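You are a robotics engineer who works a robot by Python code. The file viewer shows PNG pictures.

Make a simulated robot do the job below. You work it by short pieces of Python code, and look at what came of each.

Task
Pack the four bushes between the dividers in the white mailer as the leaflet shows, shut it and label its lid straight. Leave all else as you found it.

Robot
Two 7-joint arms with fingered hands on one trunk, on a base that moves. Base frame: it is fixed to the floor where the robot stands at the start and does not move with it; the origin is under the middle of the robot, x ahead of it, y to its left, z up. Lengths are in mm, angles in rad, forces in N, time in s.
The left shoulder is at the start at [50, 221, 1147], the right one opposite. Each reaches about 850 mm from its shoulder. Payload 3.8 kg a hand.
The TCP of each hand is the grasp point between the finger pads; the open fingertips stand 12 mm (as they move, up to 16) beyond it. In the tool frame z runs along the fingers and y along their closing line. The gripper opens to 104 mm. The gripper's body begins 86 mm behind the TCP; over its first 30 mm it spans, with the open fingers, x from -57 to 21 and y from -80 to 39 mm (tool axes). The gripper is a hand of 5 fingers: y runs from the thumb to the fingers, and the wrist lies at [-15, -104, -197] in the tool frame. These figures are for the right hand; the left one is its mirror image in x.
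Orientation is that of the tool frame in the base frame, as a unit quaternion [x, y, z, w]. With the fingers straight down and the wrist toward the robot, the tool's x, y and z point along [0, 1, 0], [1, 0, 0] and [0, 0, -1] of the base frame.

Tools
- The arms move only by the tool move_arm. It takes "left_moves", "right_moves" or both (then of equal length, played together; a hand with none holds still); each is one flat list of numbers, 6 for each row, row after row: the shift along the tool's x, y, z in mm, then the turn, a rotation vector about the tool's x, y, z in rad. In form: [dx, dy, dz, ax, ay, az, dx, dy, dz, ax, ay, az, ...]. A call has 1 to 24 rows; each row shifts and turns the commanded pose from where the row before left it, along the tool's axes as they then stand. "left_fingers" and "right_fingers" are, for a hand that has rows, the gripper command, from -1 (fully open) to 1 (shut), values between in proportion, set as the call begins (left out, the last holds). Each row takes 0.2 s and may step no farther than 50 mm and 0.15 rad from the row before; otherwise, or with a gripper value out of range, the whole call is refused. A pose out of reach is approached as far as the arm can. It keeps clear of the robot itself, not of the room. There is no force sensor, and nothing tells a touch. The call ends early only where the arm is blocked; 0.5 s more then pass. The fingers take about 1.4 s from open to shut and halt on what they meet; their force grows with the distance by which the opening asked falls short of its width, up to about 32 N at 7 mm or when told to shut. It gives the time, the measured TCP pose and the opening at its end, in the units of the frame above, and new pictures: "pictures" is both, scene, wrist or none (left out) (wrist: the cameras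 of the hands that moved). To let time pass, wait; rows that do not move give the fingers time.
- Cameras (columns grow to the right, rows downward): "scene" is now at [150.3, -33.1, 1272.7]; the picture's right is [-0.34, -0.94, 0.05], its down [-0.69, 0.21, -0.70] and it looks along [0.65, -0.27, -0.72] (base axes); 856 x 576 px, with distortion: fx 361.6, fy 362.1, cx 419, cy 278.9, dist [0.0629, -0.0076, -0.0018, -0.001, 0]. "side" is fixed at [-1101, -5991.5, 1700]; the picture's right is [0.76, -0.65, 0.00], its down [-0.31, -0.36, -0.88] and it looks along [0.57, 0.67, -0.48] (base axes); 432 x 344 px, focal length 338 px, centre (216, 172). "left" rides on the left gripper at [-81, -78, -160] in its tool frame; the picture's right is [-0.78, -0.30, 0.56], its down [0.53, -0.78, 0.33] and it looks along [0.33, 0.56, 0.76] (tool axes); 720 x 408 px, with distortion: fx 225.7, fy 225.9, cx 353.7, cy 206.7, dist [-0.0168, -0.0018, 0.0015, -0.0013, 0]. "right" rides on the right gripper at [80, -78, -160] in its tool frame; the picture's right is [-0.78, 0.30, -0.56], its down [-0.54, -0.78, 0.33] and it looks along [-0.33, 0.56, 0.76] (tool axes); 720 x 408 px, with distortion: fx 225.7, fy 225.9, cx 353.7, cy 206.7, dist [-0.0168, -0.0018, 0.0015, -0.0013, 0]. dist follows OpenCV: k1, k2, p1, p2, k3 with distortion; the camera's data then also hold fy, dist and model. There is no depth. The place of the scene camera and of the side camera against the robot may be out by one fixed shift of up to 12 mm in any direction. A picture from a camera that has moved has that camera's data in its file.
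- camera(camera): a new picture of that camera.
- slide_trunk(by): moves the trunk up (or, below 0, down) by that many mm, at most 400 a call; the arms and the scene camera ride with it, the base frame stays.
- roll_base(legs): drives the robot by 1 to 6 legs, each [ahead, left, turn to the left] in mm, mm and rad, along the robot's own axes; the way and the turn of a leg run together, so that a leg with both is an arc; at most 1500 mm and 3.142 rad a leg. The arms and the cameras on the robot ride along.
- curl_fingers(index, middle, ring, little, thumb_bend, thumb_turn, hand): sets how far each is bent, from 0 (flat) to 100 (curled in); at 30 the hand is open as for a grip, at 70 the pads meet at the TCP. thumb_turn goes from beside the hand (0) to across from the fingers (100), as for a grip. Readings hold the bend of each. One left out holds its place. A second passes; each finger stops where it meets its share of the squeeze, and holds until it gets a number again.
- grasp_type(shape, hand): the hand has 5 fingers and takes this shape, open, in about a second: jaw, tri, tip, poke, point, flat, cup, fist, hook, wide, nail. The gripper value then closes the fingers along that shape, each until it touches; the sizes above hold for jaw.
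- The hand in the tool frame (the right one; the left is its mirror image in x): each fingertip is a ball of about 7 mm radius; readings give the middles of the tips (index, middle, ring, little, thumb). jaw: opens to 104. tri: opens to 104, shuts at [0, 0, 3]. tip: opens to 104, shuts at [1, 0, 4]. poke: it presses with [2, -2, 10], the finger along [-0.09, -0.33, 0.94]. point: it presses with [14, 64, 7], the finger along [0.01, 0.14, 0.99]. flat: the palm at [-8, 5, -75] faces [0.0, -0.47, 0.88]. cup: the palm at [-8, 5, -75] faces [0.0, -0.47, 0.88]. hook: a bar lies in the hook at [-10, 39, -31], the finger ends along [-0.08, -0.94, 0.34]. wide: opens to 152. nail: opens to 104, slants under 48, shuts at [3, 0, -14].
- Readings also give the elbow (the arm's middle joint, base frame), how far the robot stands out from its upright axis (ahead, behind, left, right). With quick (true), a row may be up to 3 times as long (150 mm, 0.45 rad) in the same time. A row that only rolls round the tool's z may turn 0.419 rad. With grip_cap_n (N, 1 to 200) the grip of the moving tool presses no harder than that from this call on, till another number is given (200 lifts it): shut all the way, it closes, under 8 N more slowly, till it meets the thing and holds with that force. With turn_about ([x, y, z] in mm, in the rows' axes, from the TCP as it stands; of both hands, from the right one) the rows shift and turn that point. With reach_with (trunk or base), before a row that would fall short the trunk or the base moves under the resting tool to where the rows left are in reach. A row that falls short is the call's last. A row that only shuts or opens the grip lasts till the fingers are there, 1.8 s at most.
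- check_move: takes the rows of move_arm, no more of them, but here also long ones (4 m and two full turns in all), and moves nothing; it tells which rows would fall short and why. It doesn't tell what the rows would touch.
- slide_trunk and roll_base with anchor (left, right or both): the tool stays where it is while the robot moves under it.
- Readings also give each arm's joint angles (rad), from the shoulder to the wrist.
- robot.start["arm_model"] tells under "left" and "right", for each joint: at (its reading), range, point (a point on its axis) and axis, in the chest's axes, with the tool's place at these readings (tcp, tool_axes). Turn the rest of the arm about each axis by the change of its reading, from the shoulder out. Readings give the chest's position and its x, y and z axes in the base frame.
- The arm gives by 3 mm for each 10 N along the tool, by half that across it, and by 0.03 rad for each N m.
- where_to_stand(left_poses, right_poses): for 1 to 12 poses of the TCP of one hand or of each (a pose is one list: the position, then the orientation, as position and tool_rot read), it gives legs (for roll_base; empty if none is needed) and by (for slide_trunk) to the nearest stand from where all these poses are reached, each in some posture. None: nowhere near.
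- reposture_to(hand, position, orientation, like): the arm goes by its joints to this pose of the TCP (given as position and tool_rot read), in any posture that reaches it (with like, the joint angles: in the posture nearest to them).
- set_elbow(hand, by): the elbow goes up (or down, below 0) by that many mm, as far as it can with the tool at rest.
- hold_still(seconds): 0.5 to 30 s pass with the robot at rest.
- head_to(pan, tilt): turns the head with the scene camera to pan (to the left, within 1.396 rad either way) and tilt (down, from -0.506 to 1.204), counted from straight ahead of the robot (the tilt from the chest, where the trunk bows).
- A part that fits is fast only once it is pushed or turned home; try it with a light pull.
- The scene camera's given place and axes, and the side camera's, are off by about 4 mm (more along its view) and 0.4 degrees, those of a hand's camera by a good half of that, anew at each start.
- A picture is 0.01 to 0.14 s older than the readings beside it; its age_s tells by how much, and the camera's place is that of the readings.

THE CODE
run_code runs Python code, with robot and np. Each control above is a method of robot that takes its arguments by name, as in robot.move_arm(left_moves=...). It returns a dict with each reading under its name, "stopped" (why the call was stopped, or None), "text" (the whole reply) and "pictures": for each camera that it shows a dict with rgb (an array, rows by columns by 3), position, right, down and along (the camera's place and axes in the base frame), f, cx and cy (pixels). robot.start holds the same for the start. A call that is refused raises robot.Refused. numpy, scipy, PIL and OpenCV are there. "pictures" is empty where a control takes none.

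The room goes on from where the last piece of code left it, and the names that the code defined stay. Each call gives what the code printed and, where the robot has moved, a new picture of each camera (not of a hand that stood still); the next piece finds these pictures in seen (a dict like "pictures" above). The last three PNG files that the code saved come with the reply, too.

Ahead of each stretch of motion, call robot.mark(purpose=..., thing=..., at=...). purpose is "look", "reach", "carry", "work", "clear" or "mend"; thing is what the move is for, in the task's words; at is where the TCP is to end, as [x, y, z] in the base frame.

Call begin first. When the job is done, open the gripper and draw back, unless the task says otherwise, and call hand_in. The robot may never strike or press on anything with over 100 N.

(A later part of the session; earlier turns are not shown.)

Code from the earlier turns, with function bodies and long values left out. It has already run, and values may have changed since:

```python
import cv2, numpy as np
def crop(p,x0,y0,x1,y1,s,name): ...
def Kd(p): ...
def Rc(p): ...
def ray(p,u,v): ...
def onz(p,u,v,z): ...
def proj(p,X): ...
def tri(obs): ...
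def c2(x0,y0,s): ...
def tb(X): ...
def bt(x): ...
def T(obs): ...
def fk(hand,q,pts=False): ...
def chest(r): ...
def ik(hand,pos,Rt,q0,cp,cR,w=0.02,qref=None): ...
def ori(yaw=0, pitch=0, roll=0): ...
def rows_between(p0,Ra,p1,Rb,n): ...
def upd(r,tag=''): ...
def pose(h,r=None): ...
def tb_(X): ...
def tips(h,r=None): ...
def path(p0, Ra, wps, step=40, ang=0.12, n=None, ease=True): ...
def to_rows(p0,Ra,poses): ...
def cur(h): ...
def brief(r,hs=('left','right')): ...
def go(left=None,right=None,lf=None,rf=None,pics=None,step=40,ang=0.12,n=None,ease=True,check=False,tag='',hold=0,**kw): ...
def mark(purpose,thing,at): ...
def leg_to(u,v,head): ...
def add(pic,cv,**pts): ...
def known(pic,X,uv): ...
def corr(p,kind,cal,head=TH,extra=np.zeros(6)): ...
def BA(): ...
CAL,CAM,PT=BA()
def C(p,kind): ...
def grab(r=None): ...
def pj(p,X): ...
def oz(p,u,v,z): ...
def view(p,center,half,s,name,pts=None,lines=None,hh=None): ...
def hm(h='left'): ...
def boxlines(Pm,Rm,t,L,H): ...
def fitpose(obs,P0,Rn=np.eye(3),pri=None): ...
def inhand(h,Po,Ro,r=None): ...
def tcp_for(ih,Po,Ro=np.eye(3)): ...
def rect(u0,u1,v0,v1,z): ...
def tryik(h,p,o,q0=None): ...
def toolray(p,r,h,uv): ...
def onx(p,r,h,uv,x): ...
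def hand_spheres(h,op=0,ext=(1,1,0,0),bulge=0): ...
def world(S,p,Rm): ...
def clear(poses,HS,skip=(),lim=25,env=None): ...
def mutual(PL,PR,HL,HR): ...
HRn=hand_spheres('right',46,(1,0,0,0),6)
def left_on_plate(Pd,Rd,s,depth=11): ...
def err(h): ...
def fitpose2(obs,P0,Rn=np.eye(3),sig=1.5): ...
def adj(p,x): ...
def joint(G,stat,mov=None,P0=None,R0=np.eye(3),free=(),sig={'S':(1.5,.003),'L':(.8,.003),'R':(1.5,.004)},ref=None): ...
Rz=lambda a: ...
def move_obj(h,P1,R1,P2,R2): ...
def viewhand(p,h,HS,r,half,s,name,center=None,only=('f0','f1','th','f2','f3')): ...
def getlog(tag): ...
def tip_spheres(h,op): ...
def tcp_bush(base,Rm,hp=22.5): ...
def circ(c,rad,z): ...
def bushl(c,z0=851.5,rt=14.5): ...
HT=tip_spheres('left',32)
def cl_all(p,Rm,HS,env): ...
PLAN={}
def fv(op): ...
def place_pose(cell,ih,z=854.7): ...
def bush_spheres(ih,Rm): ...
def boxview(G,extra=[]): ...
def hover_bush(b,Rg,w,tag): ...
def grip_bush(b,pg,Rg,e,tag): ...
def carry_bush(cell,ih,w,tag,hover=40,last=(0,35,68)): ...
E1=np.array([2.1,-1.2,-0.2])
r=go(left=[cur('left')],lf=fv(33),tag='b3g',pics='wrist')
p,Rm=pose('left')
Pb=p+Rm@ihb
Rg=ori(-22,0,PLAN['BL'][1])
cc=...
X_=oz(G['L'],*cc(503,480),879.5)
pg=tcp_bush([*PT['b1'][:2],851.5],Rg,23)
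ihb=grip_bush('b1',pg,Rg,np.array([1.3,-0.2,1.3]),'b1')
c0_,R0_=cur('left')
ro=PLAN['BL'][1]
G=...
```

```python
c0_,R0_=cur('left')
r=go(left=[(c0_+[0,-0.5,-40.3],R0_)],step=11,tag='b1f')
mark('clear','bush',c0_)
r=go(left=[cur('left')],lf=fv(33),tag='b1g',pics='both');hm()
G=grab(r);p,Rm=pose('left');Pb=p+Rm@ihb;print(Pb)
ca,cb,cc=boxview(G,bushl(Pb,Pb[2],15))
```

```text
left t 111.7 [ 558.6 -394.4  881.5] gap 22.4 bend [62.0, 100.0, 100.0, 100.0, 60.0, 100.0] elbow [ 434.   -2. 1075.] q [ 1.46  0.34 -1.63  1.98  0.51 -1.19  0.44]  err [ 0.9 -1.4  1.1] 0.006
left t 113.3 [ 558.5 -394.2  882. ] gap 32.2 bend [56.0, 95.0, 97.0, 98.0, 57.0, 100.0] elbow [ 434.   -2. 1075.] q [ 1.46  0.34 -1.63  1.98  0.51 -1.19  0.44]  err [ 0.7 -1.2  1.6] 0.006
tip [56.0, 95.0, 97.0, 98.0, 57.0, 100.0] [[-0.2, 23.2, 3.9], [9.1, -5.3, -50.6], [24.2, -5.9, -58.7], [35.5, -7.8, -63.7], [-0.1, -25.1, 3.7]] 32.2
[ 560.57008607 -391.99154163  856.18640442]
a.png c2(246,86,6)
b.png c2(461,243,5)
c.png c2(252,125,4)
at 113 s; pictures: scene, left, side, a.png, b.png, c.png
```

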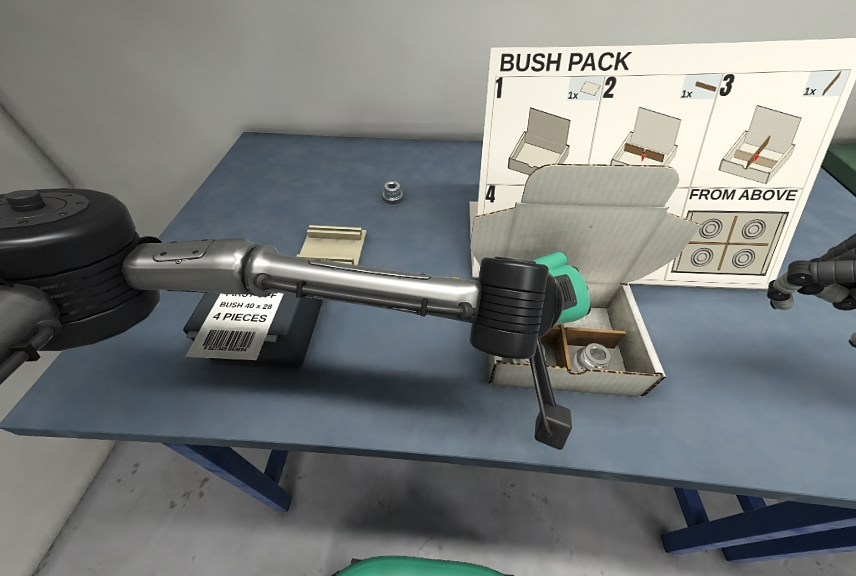

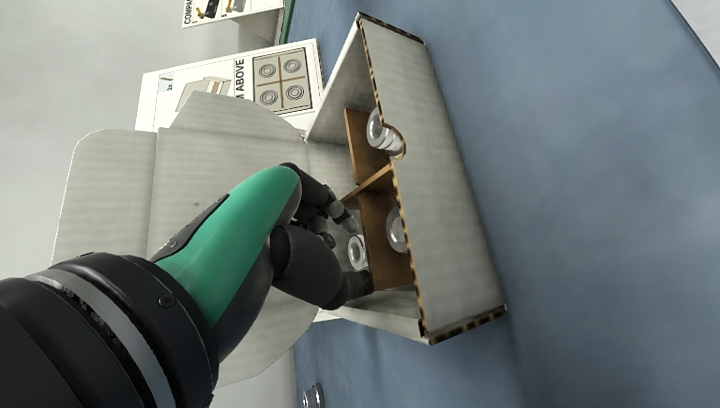

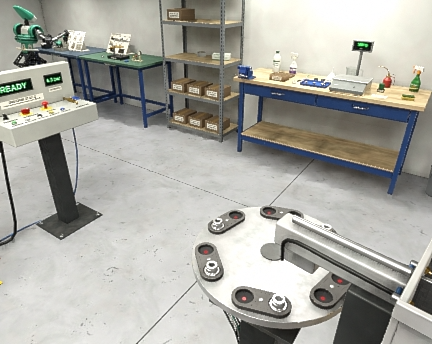

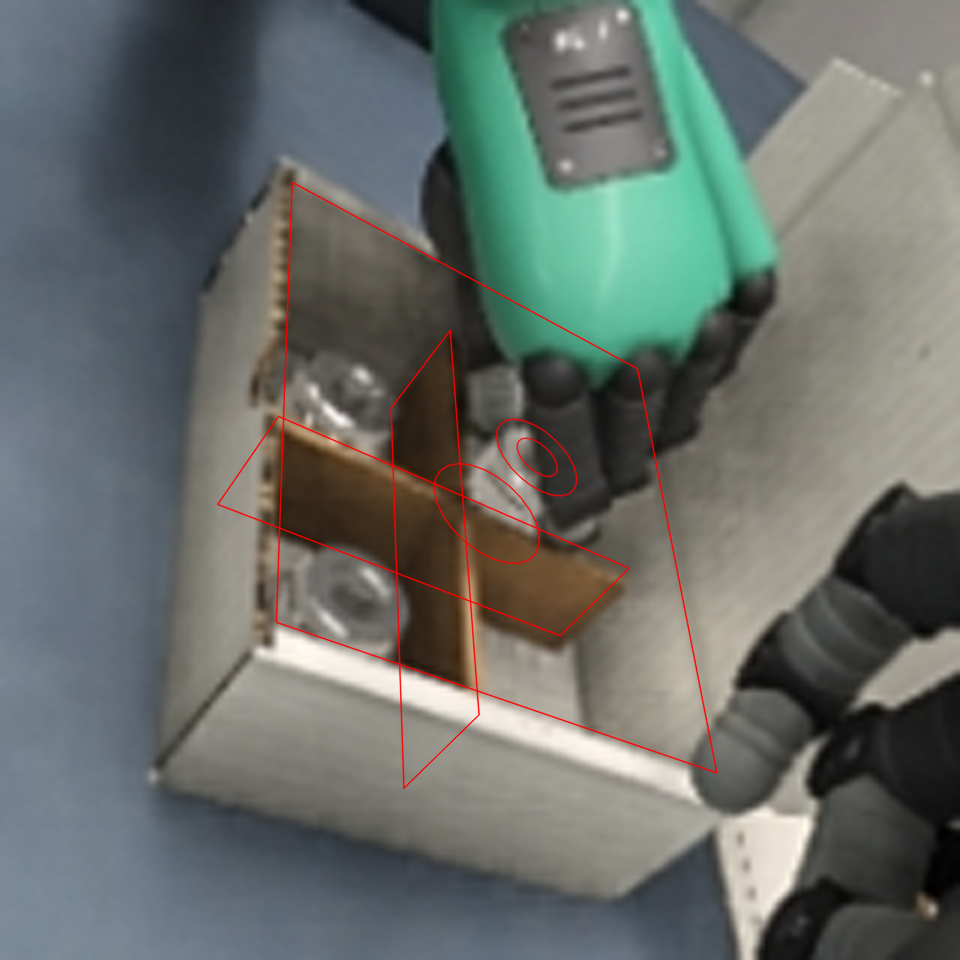

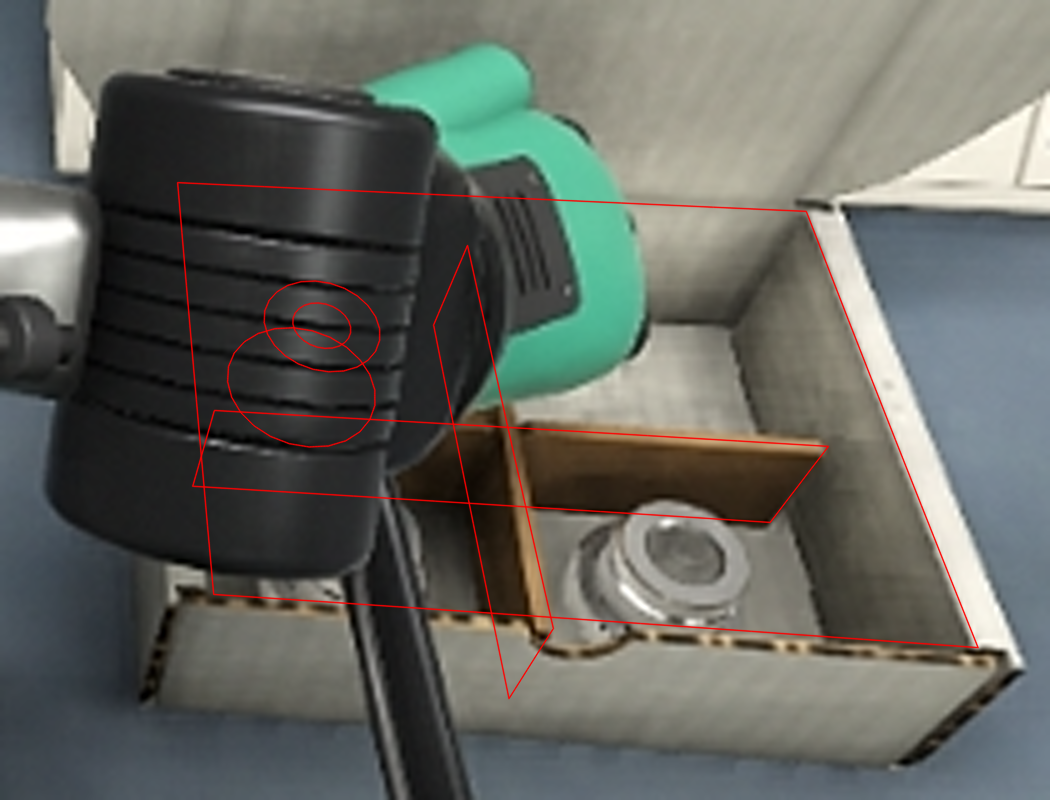

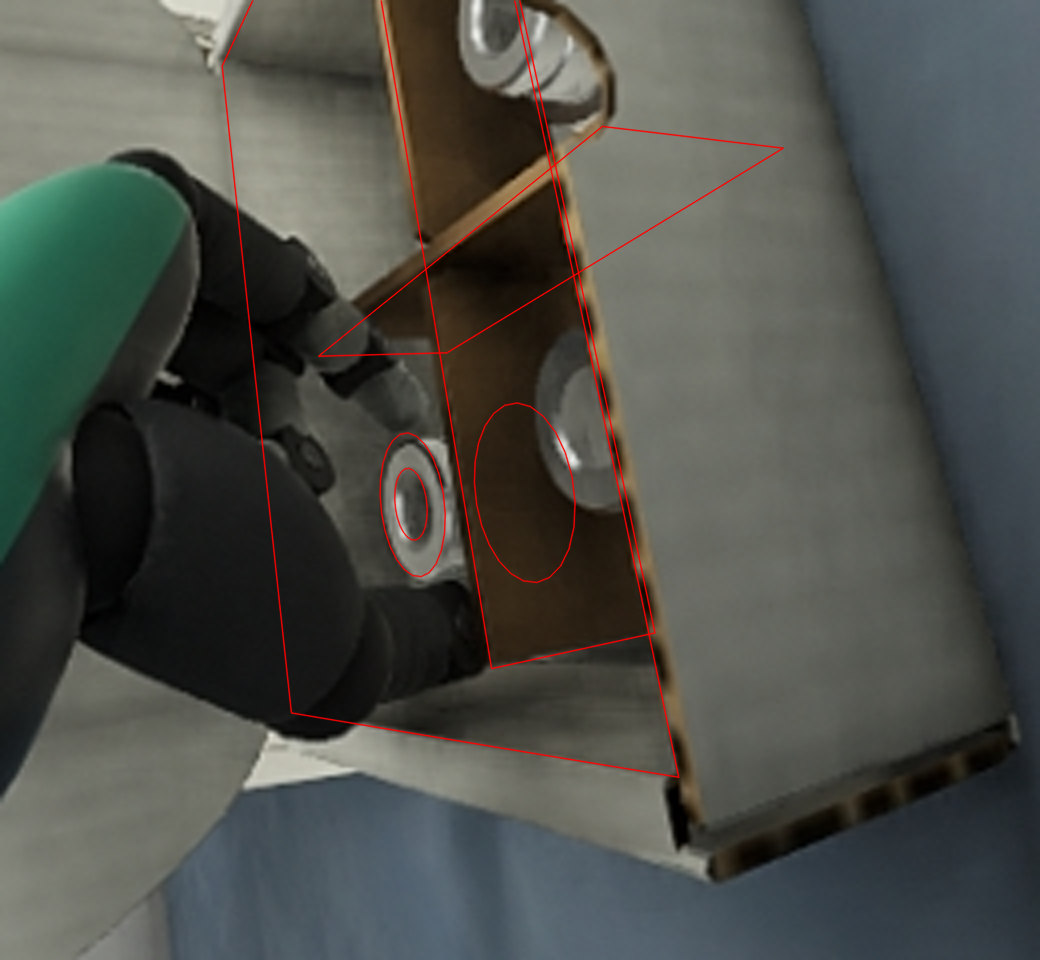

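```python
c0_,R0_=cur('left');ro=PLAN['BR'][1];Rg=ori(-50,0,ro)
pg,G,cc=hover_bush('b4',Rg,[(c0_+[-2,0,26],R0_),(c0_+[-16,22,66],R0_),([555,-240,965],ori(-62,0,30)),([700,-175,955],ori(-54,0,26))],'b4a')
print([oz(G['S'],*c2(458,249,6)(*q),890.5) for q in [(590,270),(660,735)]])
```

```text
14 {'wallB': (17.8, 'f0', 0), 'wallL': (6.7, 'th', 0), 'lid': (9.1, 'f3', 0), 'flaps': (8.6, 'f3', 0), 'long': (13.7, 'th', 0), 'shortd': (12.5, 'f0', 0)}
left t 117.4 [ 835.8 -182.1  920.7] gap 32.2 bend [56.0, 93.0, 95.0, 96.0, 57.0, 100.0] elbow [ 430.   23. 1104.] q [ 1.55  0.42 -1.4   1.05  1.16 -0.86 -0.31]  err [ 2.7 -2.1  1. ] 0.006
c.png c2(332,190,8)
b.png c2(458,249,6)
[array([ 584. , -434.8,  890.5]), array([ 469.7, -428.1,  890.5])]
at 117 s; pictures: scene, left, side, c.png, b.png
```

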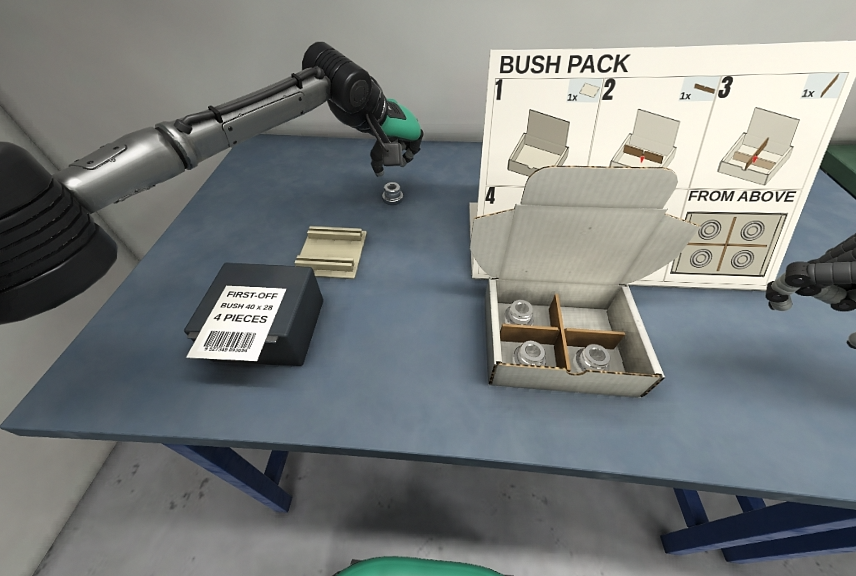

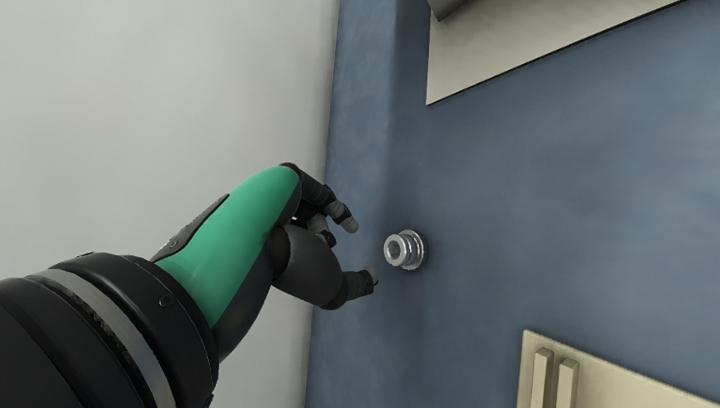

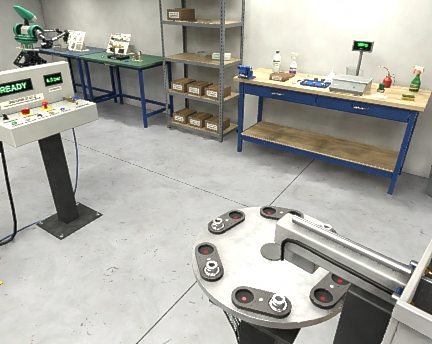

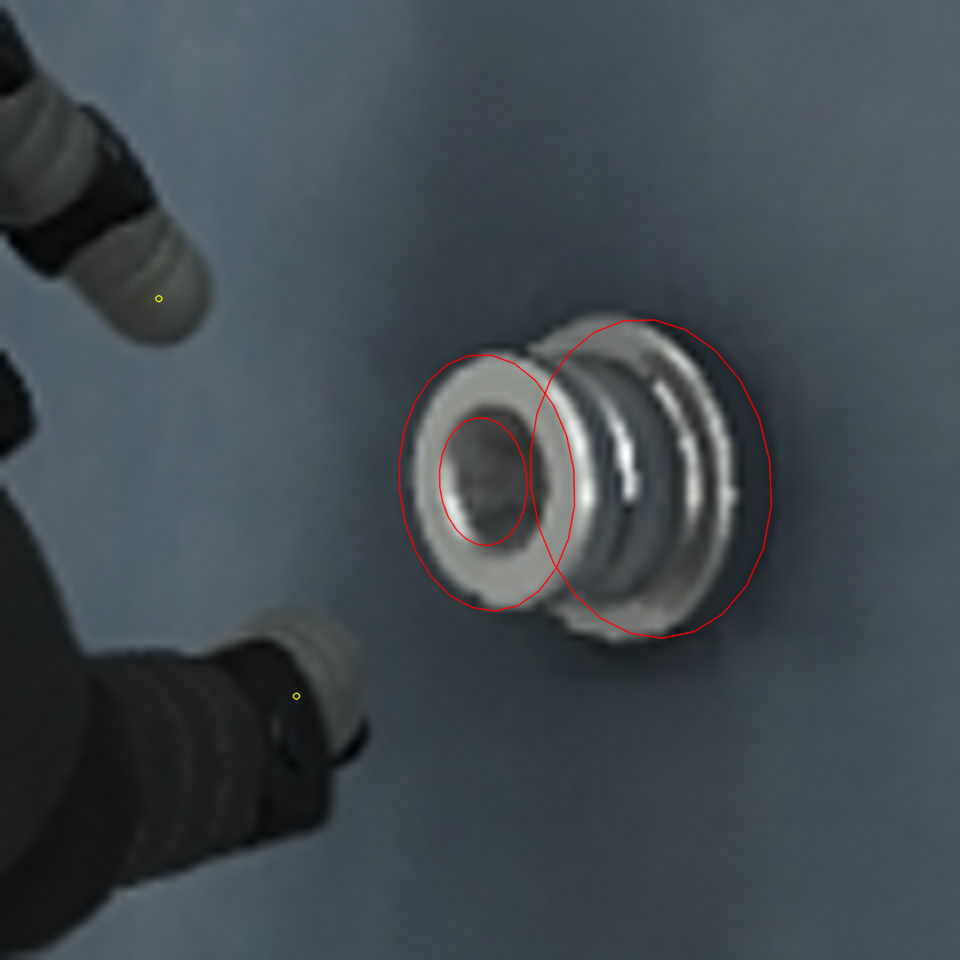

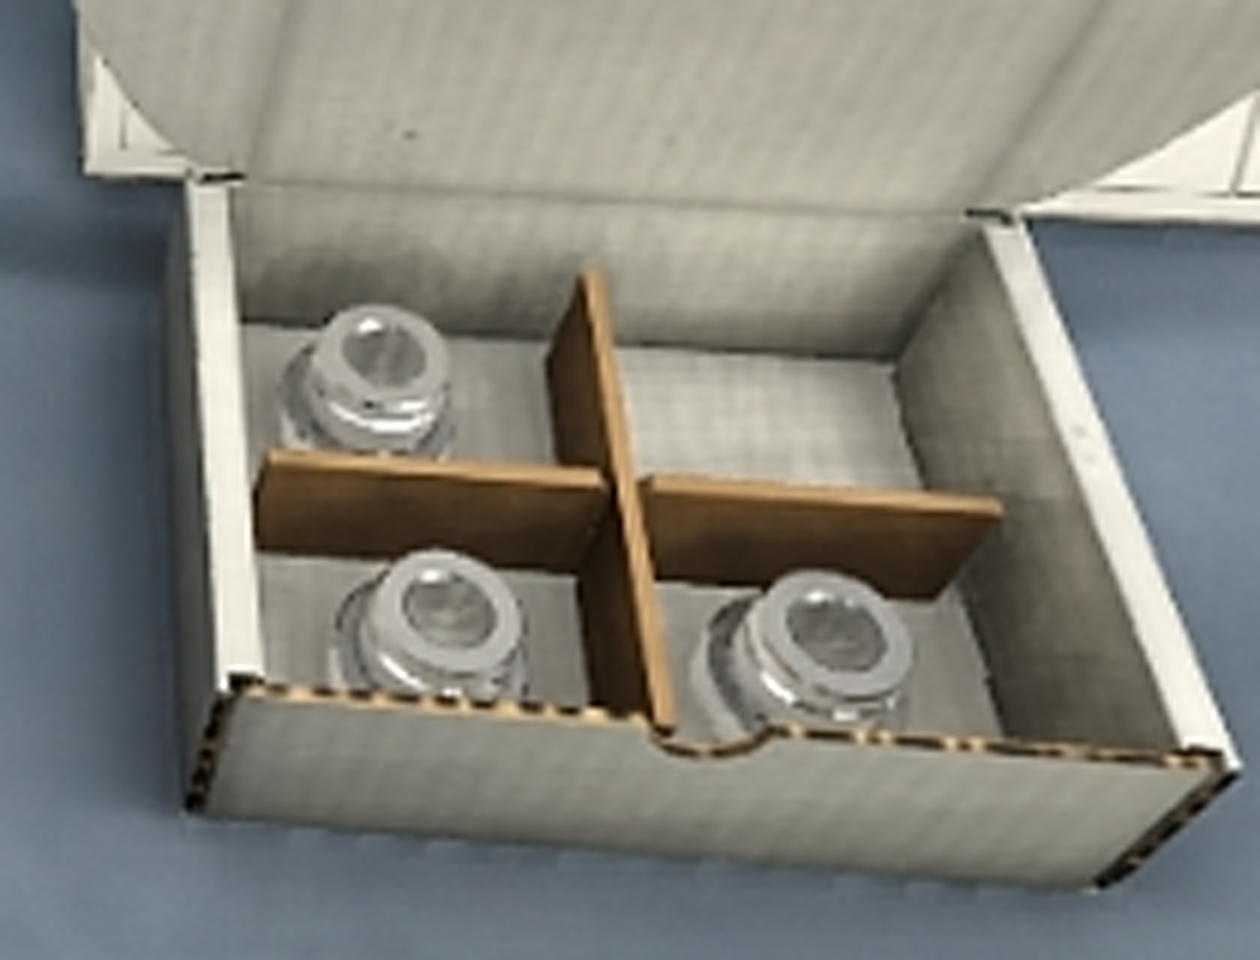

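```python
X_=oz(G['L'],*cc(499,479),879.5);print(X_,PT['b4']);PT['b4'][:2]=(PT['b4'][:2]+X_[:2])/2
pg=tcp_bush([*PT['b4'][:2],851.5],Rg,23)
ihb=grip_bush('b4',pg,Rg,np.array([2.2,-1.6,0.8]),'b4')
c0_,R0_=cur('left')
G=carry_bush('BR',ihb,[(c0_+[0,0,26],R0_),([740,-180,945],ori(-56,0,ro)),([580,-235,960],ori(-75,0,ro)),([520,-350,958],ori(-98,0,ro))],'b4e',last=(-14,25,66))
```

```text
[ 833.  -180.7  879.5] [ 835.83782661 -179.99560261  879.02122327]
left t 119.3 [ 833.7 -181.6  879. ] gap 42.9 bend [52.0, 93.0, 95.0, 96.0, 54.0, 100.0] elbow [ 431.   19. 1094.] q [ 1.5   0.41 -1.44  1.03  1.14 -0.78 -0.29]  err [ 2.5 -2.   2.3] 0.006
[[ 853.9 -203.2  875.1]
 [ 814.8 -156.8  877. ]]
left t 120.9 [ 833.  -180.8  877.9] gap 23.7 bend [62.0, 96.0, 98.0, 99.0, 59.0, 100.0] elbow [ 431.   19. 1094.] q [ 1.5   0.41 -1.44  1.03  1.14 -0.78 -0.3 ]  err [ 1.8 -1.2  1.2] 0.006
tip [62.0, 96.0, 98.0, 99.0, 59.0, 100.0] [[-0.2, 16.0, 3.7], [8.7, -2.1, -53.1], [25.2, -6.6, -59.6], [36.7, -7.9, -65.6], [0.1, -22.1, 3.2]] 23.7
in hand [-9.7 -3.1 24.6]
20 {'flaps': (13.5, 'f3', 19), 'lid': (14.0, 'f3', 19), 'wallR': (12.8, 'f0', 19)} {'wallB': (15.7, 'bush', 16), 'lid': (17.0, 'bush', 16), 'flaps': (21.4, 'bush', 15), 'long': (7.8, 'bush', 16), 'shortd': (21.7, 'bush', 15), 'wallR': (17.5, 'bush', 16)} (77.4, 'palm', 'f0', 19)
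left t 125.4 [ 555.9 -479.9  921.1] gap 23.1 bend [62.0, 100.0, 100.0, 100.0, 59.0, 100.0] elbow [ 444.  -43. 1093.] q [ 1.52  0.2  -1.48  1.63  1.35 -0.88 -0.58]  err [ 2.5 -1.1 -0.2] 0.002
tip [62.0, 100.0, 100.0, 100.0, 59.0, 100.0] [[-1.5, 16.7, 4.0], [7.6, -2.5, -58.2], [25.0, -3.9, -66.0], [36.8, -5.9, -70.1], [-0.7, -21.0, 2.4]] 23.1
bush [ 558.  -477.4  894.7] target [ 557.5 -477.5  854.7]
a.png c2(246,86,6)
b.png c2(461,243,5)
c.png c2(248,129,4)
at 125 s; pictures: scene, left, side, a.png, b.png, c.png
```

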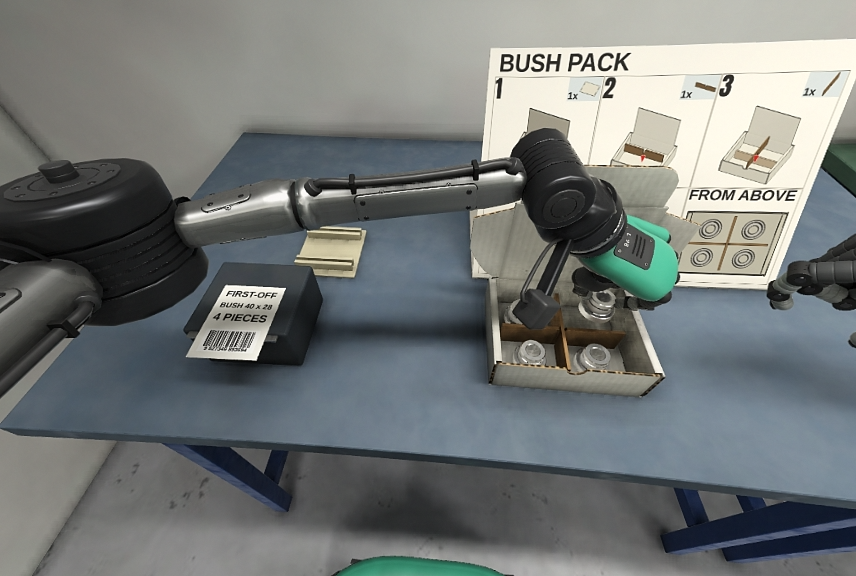

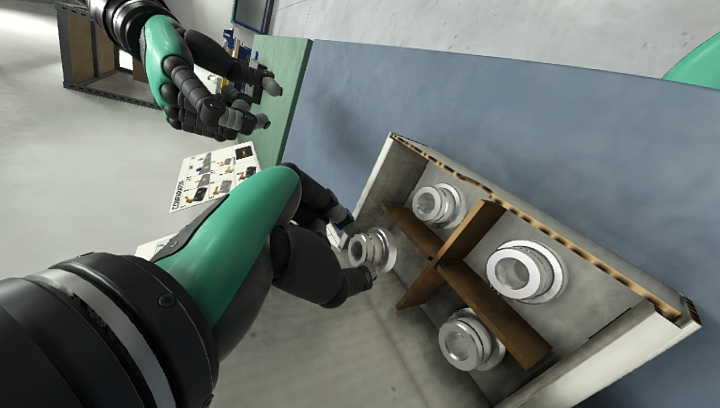

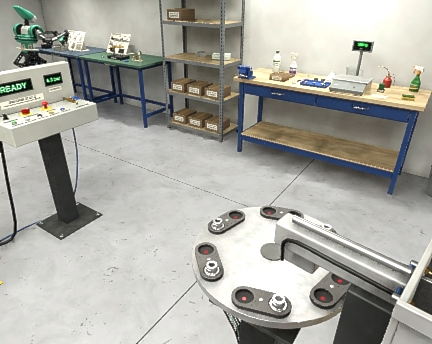

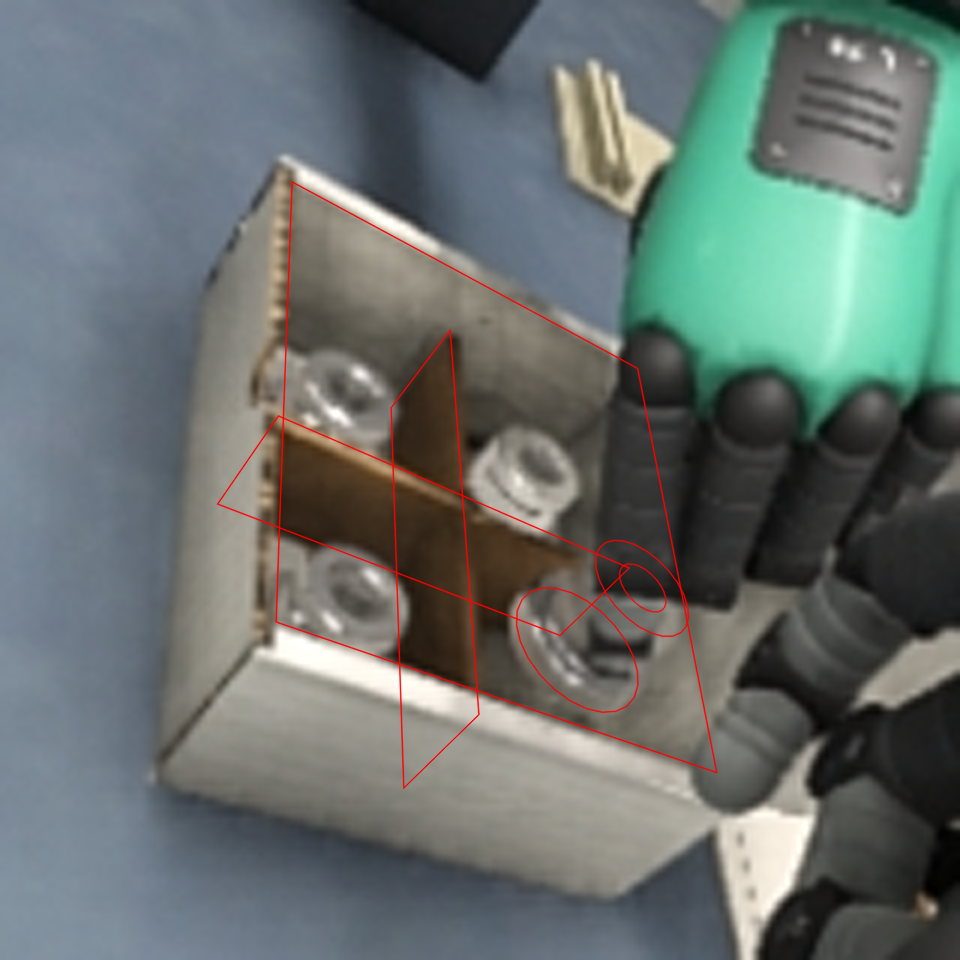

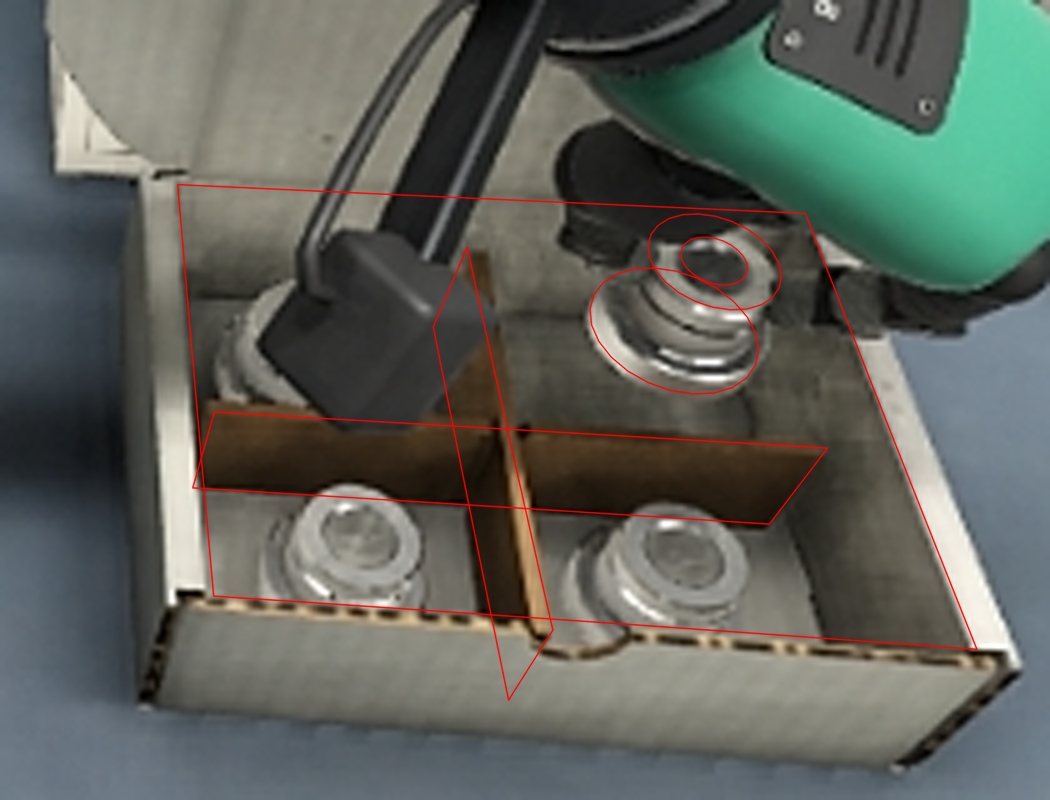

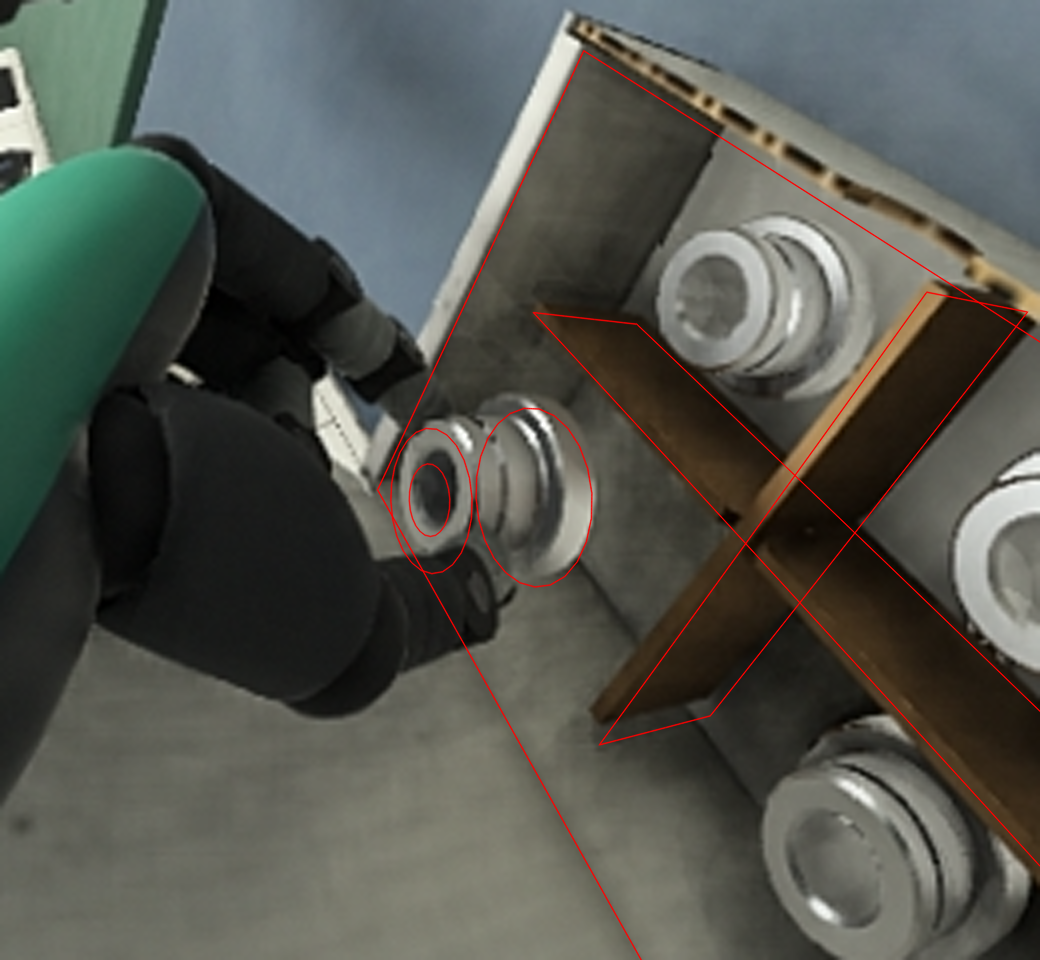

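```python
c0_,R0_=cur('left'); print(c0_, pose('left')[0], err('left'))
mark('carry','fourth bush',c0_+[0,1,-40.2])
r=go(left=[(c0_+[0,0.7,-40.2],R0_)],step=11,pics='none')
print(pose('left')[0], err('left'))
mark('clear','fourth bush',c0_+[0,1,-40.2])
r=go(left=[cur('left')],lf=fv(33))
G=grab(r); boxview(G)
print(r['text'][:1500])
```

```text
[ 553.32058484 -478.83477981  921.30711159] [ 555.85317719 -479.90458991  921.1       ] [ 2.53259235 -1.0698101  -0.20711159]
left t 126.7 [ 554.6 -479.9  881.1] gap 23.1 bend [62.0, 100.0, 100.0, 100.0, 59.0, 100.0] elbow [ 439.  -41. 1076.] q [ 1.47  0.2  -1.54  1.61  1.3  -0.81 -0.6 ]  err [ 1.3 -1.7 -0. ] 0.002
[ 554.61697194 -479.86220359  881.1       ] [ 1.29638711 -1.72742378 -0.00711159]
left t 128.1 [ 554.5 -479.3  880.6] gap 32.5 bend [57.0, 97.0, 99.0, 100.0, 57.0, 100.0] elbow [ 439.  -41. 1076.] q [ 1.47  0.2  -1.54  1.61  1.3  -0.81 -0.6 ]  err [ 1.1 -1.2 -0.5] 0.003
a.png c2(246,86,6)
b.png c2(461,244,5)
c.png c2(252,127,4)
t: 128.1
left_position: [665.1, -307.9, 880.6]
left_tool_rot: [0.978, -0.011, 0.211, 0.002]
left_finger_gap: 32.5
left_shape: tip
left_bend: [57.0, 97.0, 99.0, 100.0, 57.0, 100.0]
left_fingertips: [[-1.1, 22.6, 3.8], [8.0, -3.6, -52.7], [24.7, -6.8, -60.6], [36.9, -8.1, -67.2], [-0.6, -24.1, 2.3]]
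left_joint angles: [1.466, 0.202, -1.538, 1.613, 1.297, -0.81, -0.595]
left_elbow: [433.2, 81.6, 1075.5]
right_position: [642.2, -464.5, 975.2]
right_tool_rot: [0.036, 0.991, 0.13, 0.005]
right_finger_gap: 54.7
right_shape: nail
right_bend: [54.0, 93.0, 95.0, 96.0, 38.0, 100.0]
right_fingertips: [[0.1, 35.0, -9.0], [-9.2, -3.8, -46.8], [-25.4, -6.8, -55.8], [-35.7, -8.6, -62.0], [-0.5, -34.6, -9.7]]
right_joint angles: [-0.33, 1.185, 0.679, 1.97, 2.093, -1.382, -1.031]
right_elbow: [343.6, -723.8, 1052.4]
left joints allow a turn about the tool's z of: [1.571, -2.269]
trunk travel left (down, up): [-225.0, 231.0]
robot x, y, heading: [180.6, -256.0, 0.28]
stands out: [477.0, 380.0, 364.0, 563.0]
chest position: [193.1, -247.6, 1150.9]
chest axes: [[0.9518, 0.2725, -0.141], [-0.2753, 0.9614, -0.0002], [0.1355, 0.039, 0.99]]
head pan, tilt: [0.08, 0.719]
at 128 s; pictures: scene, left, side, a.png, b.png, c.png
```

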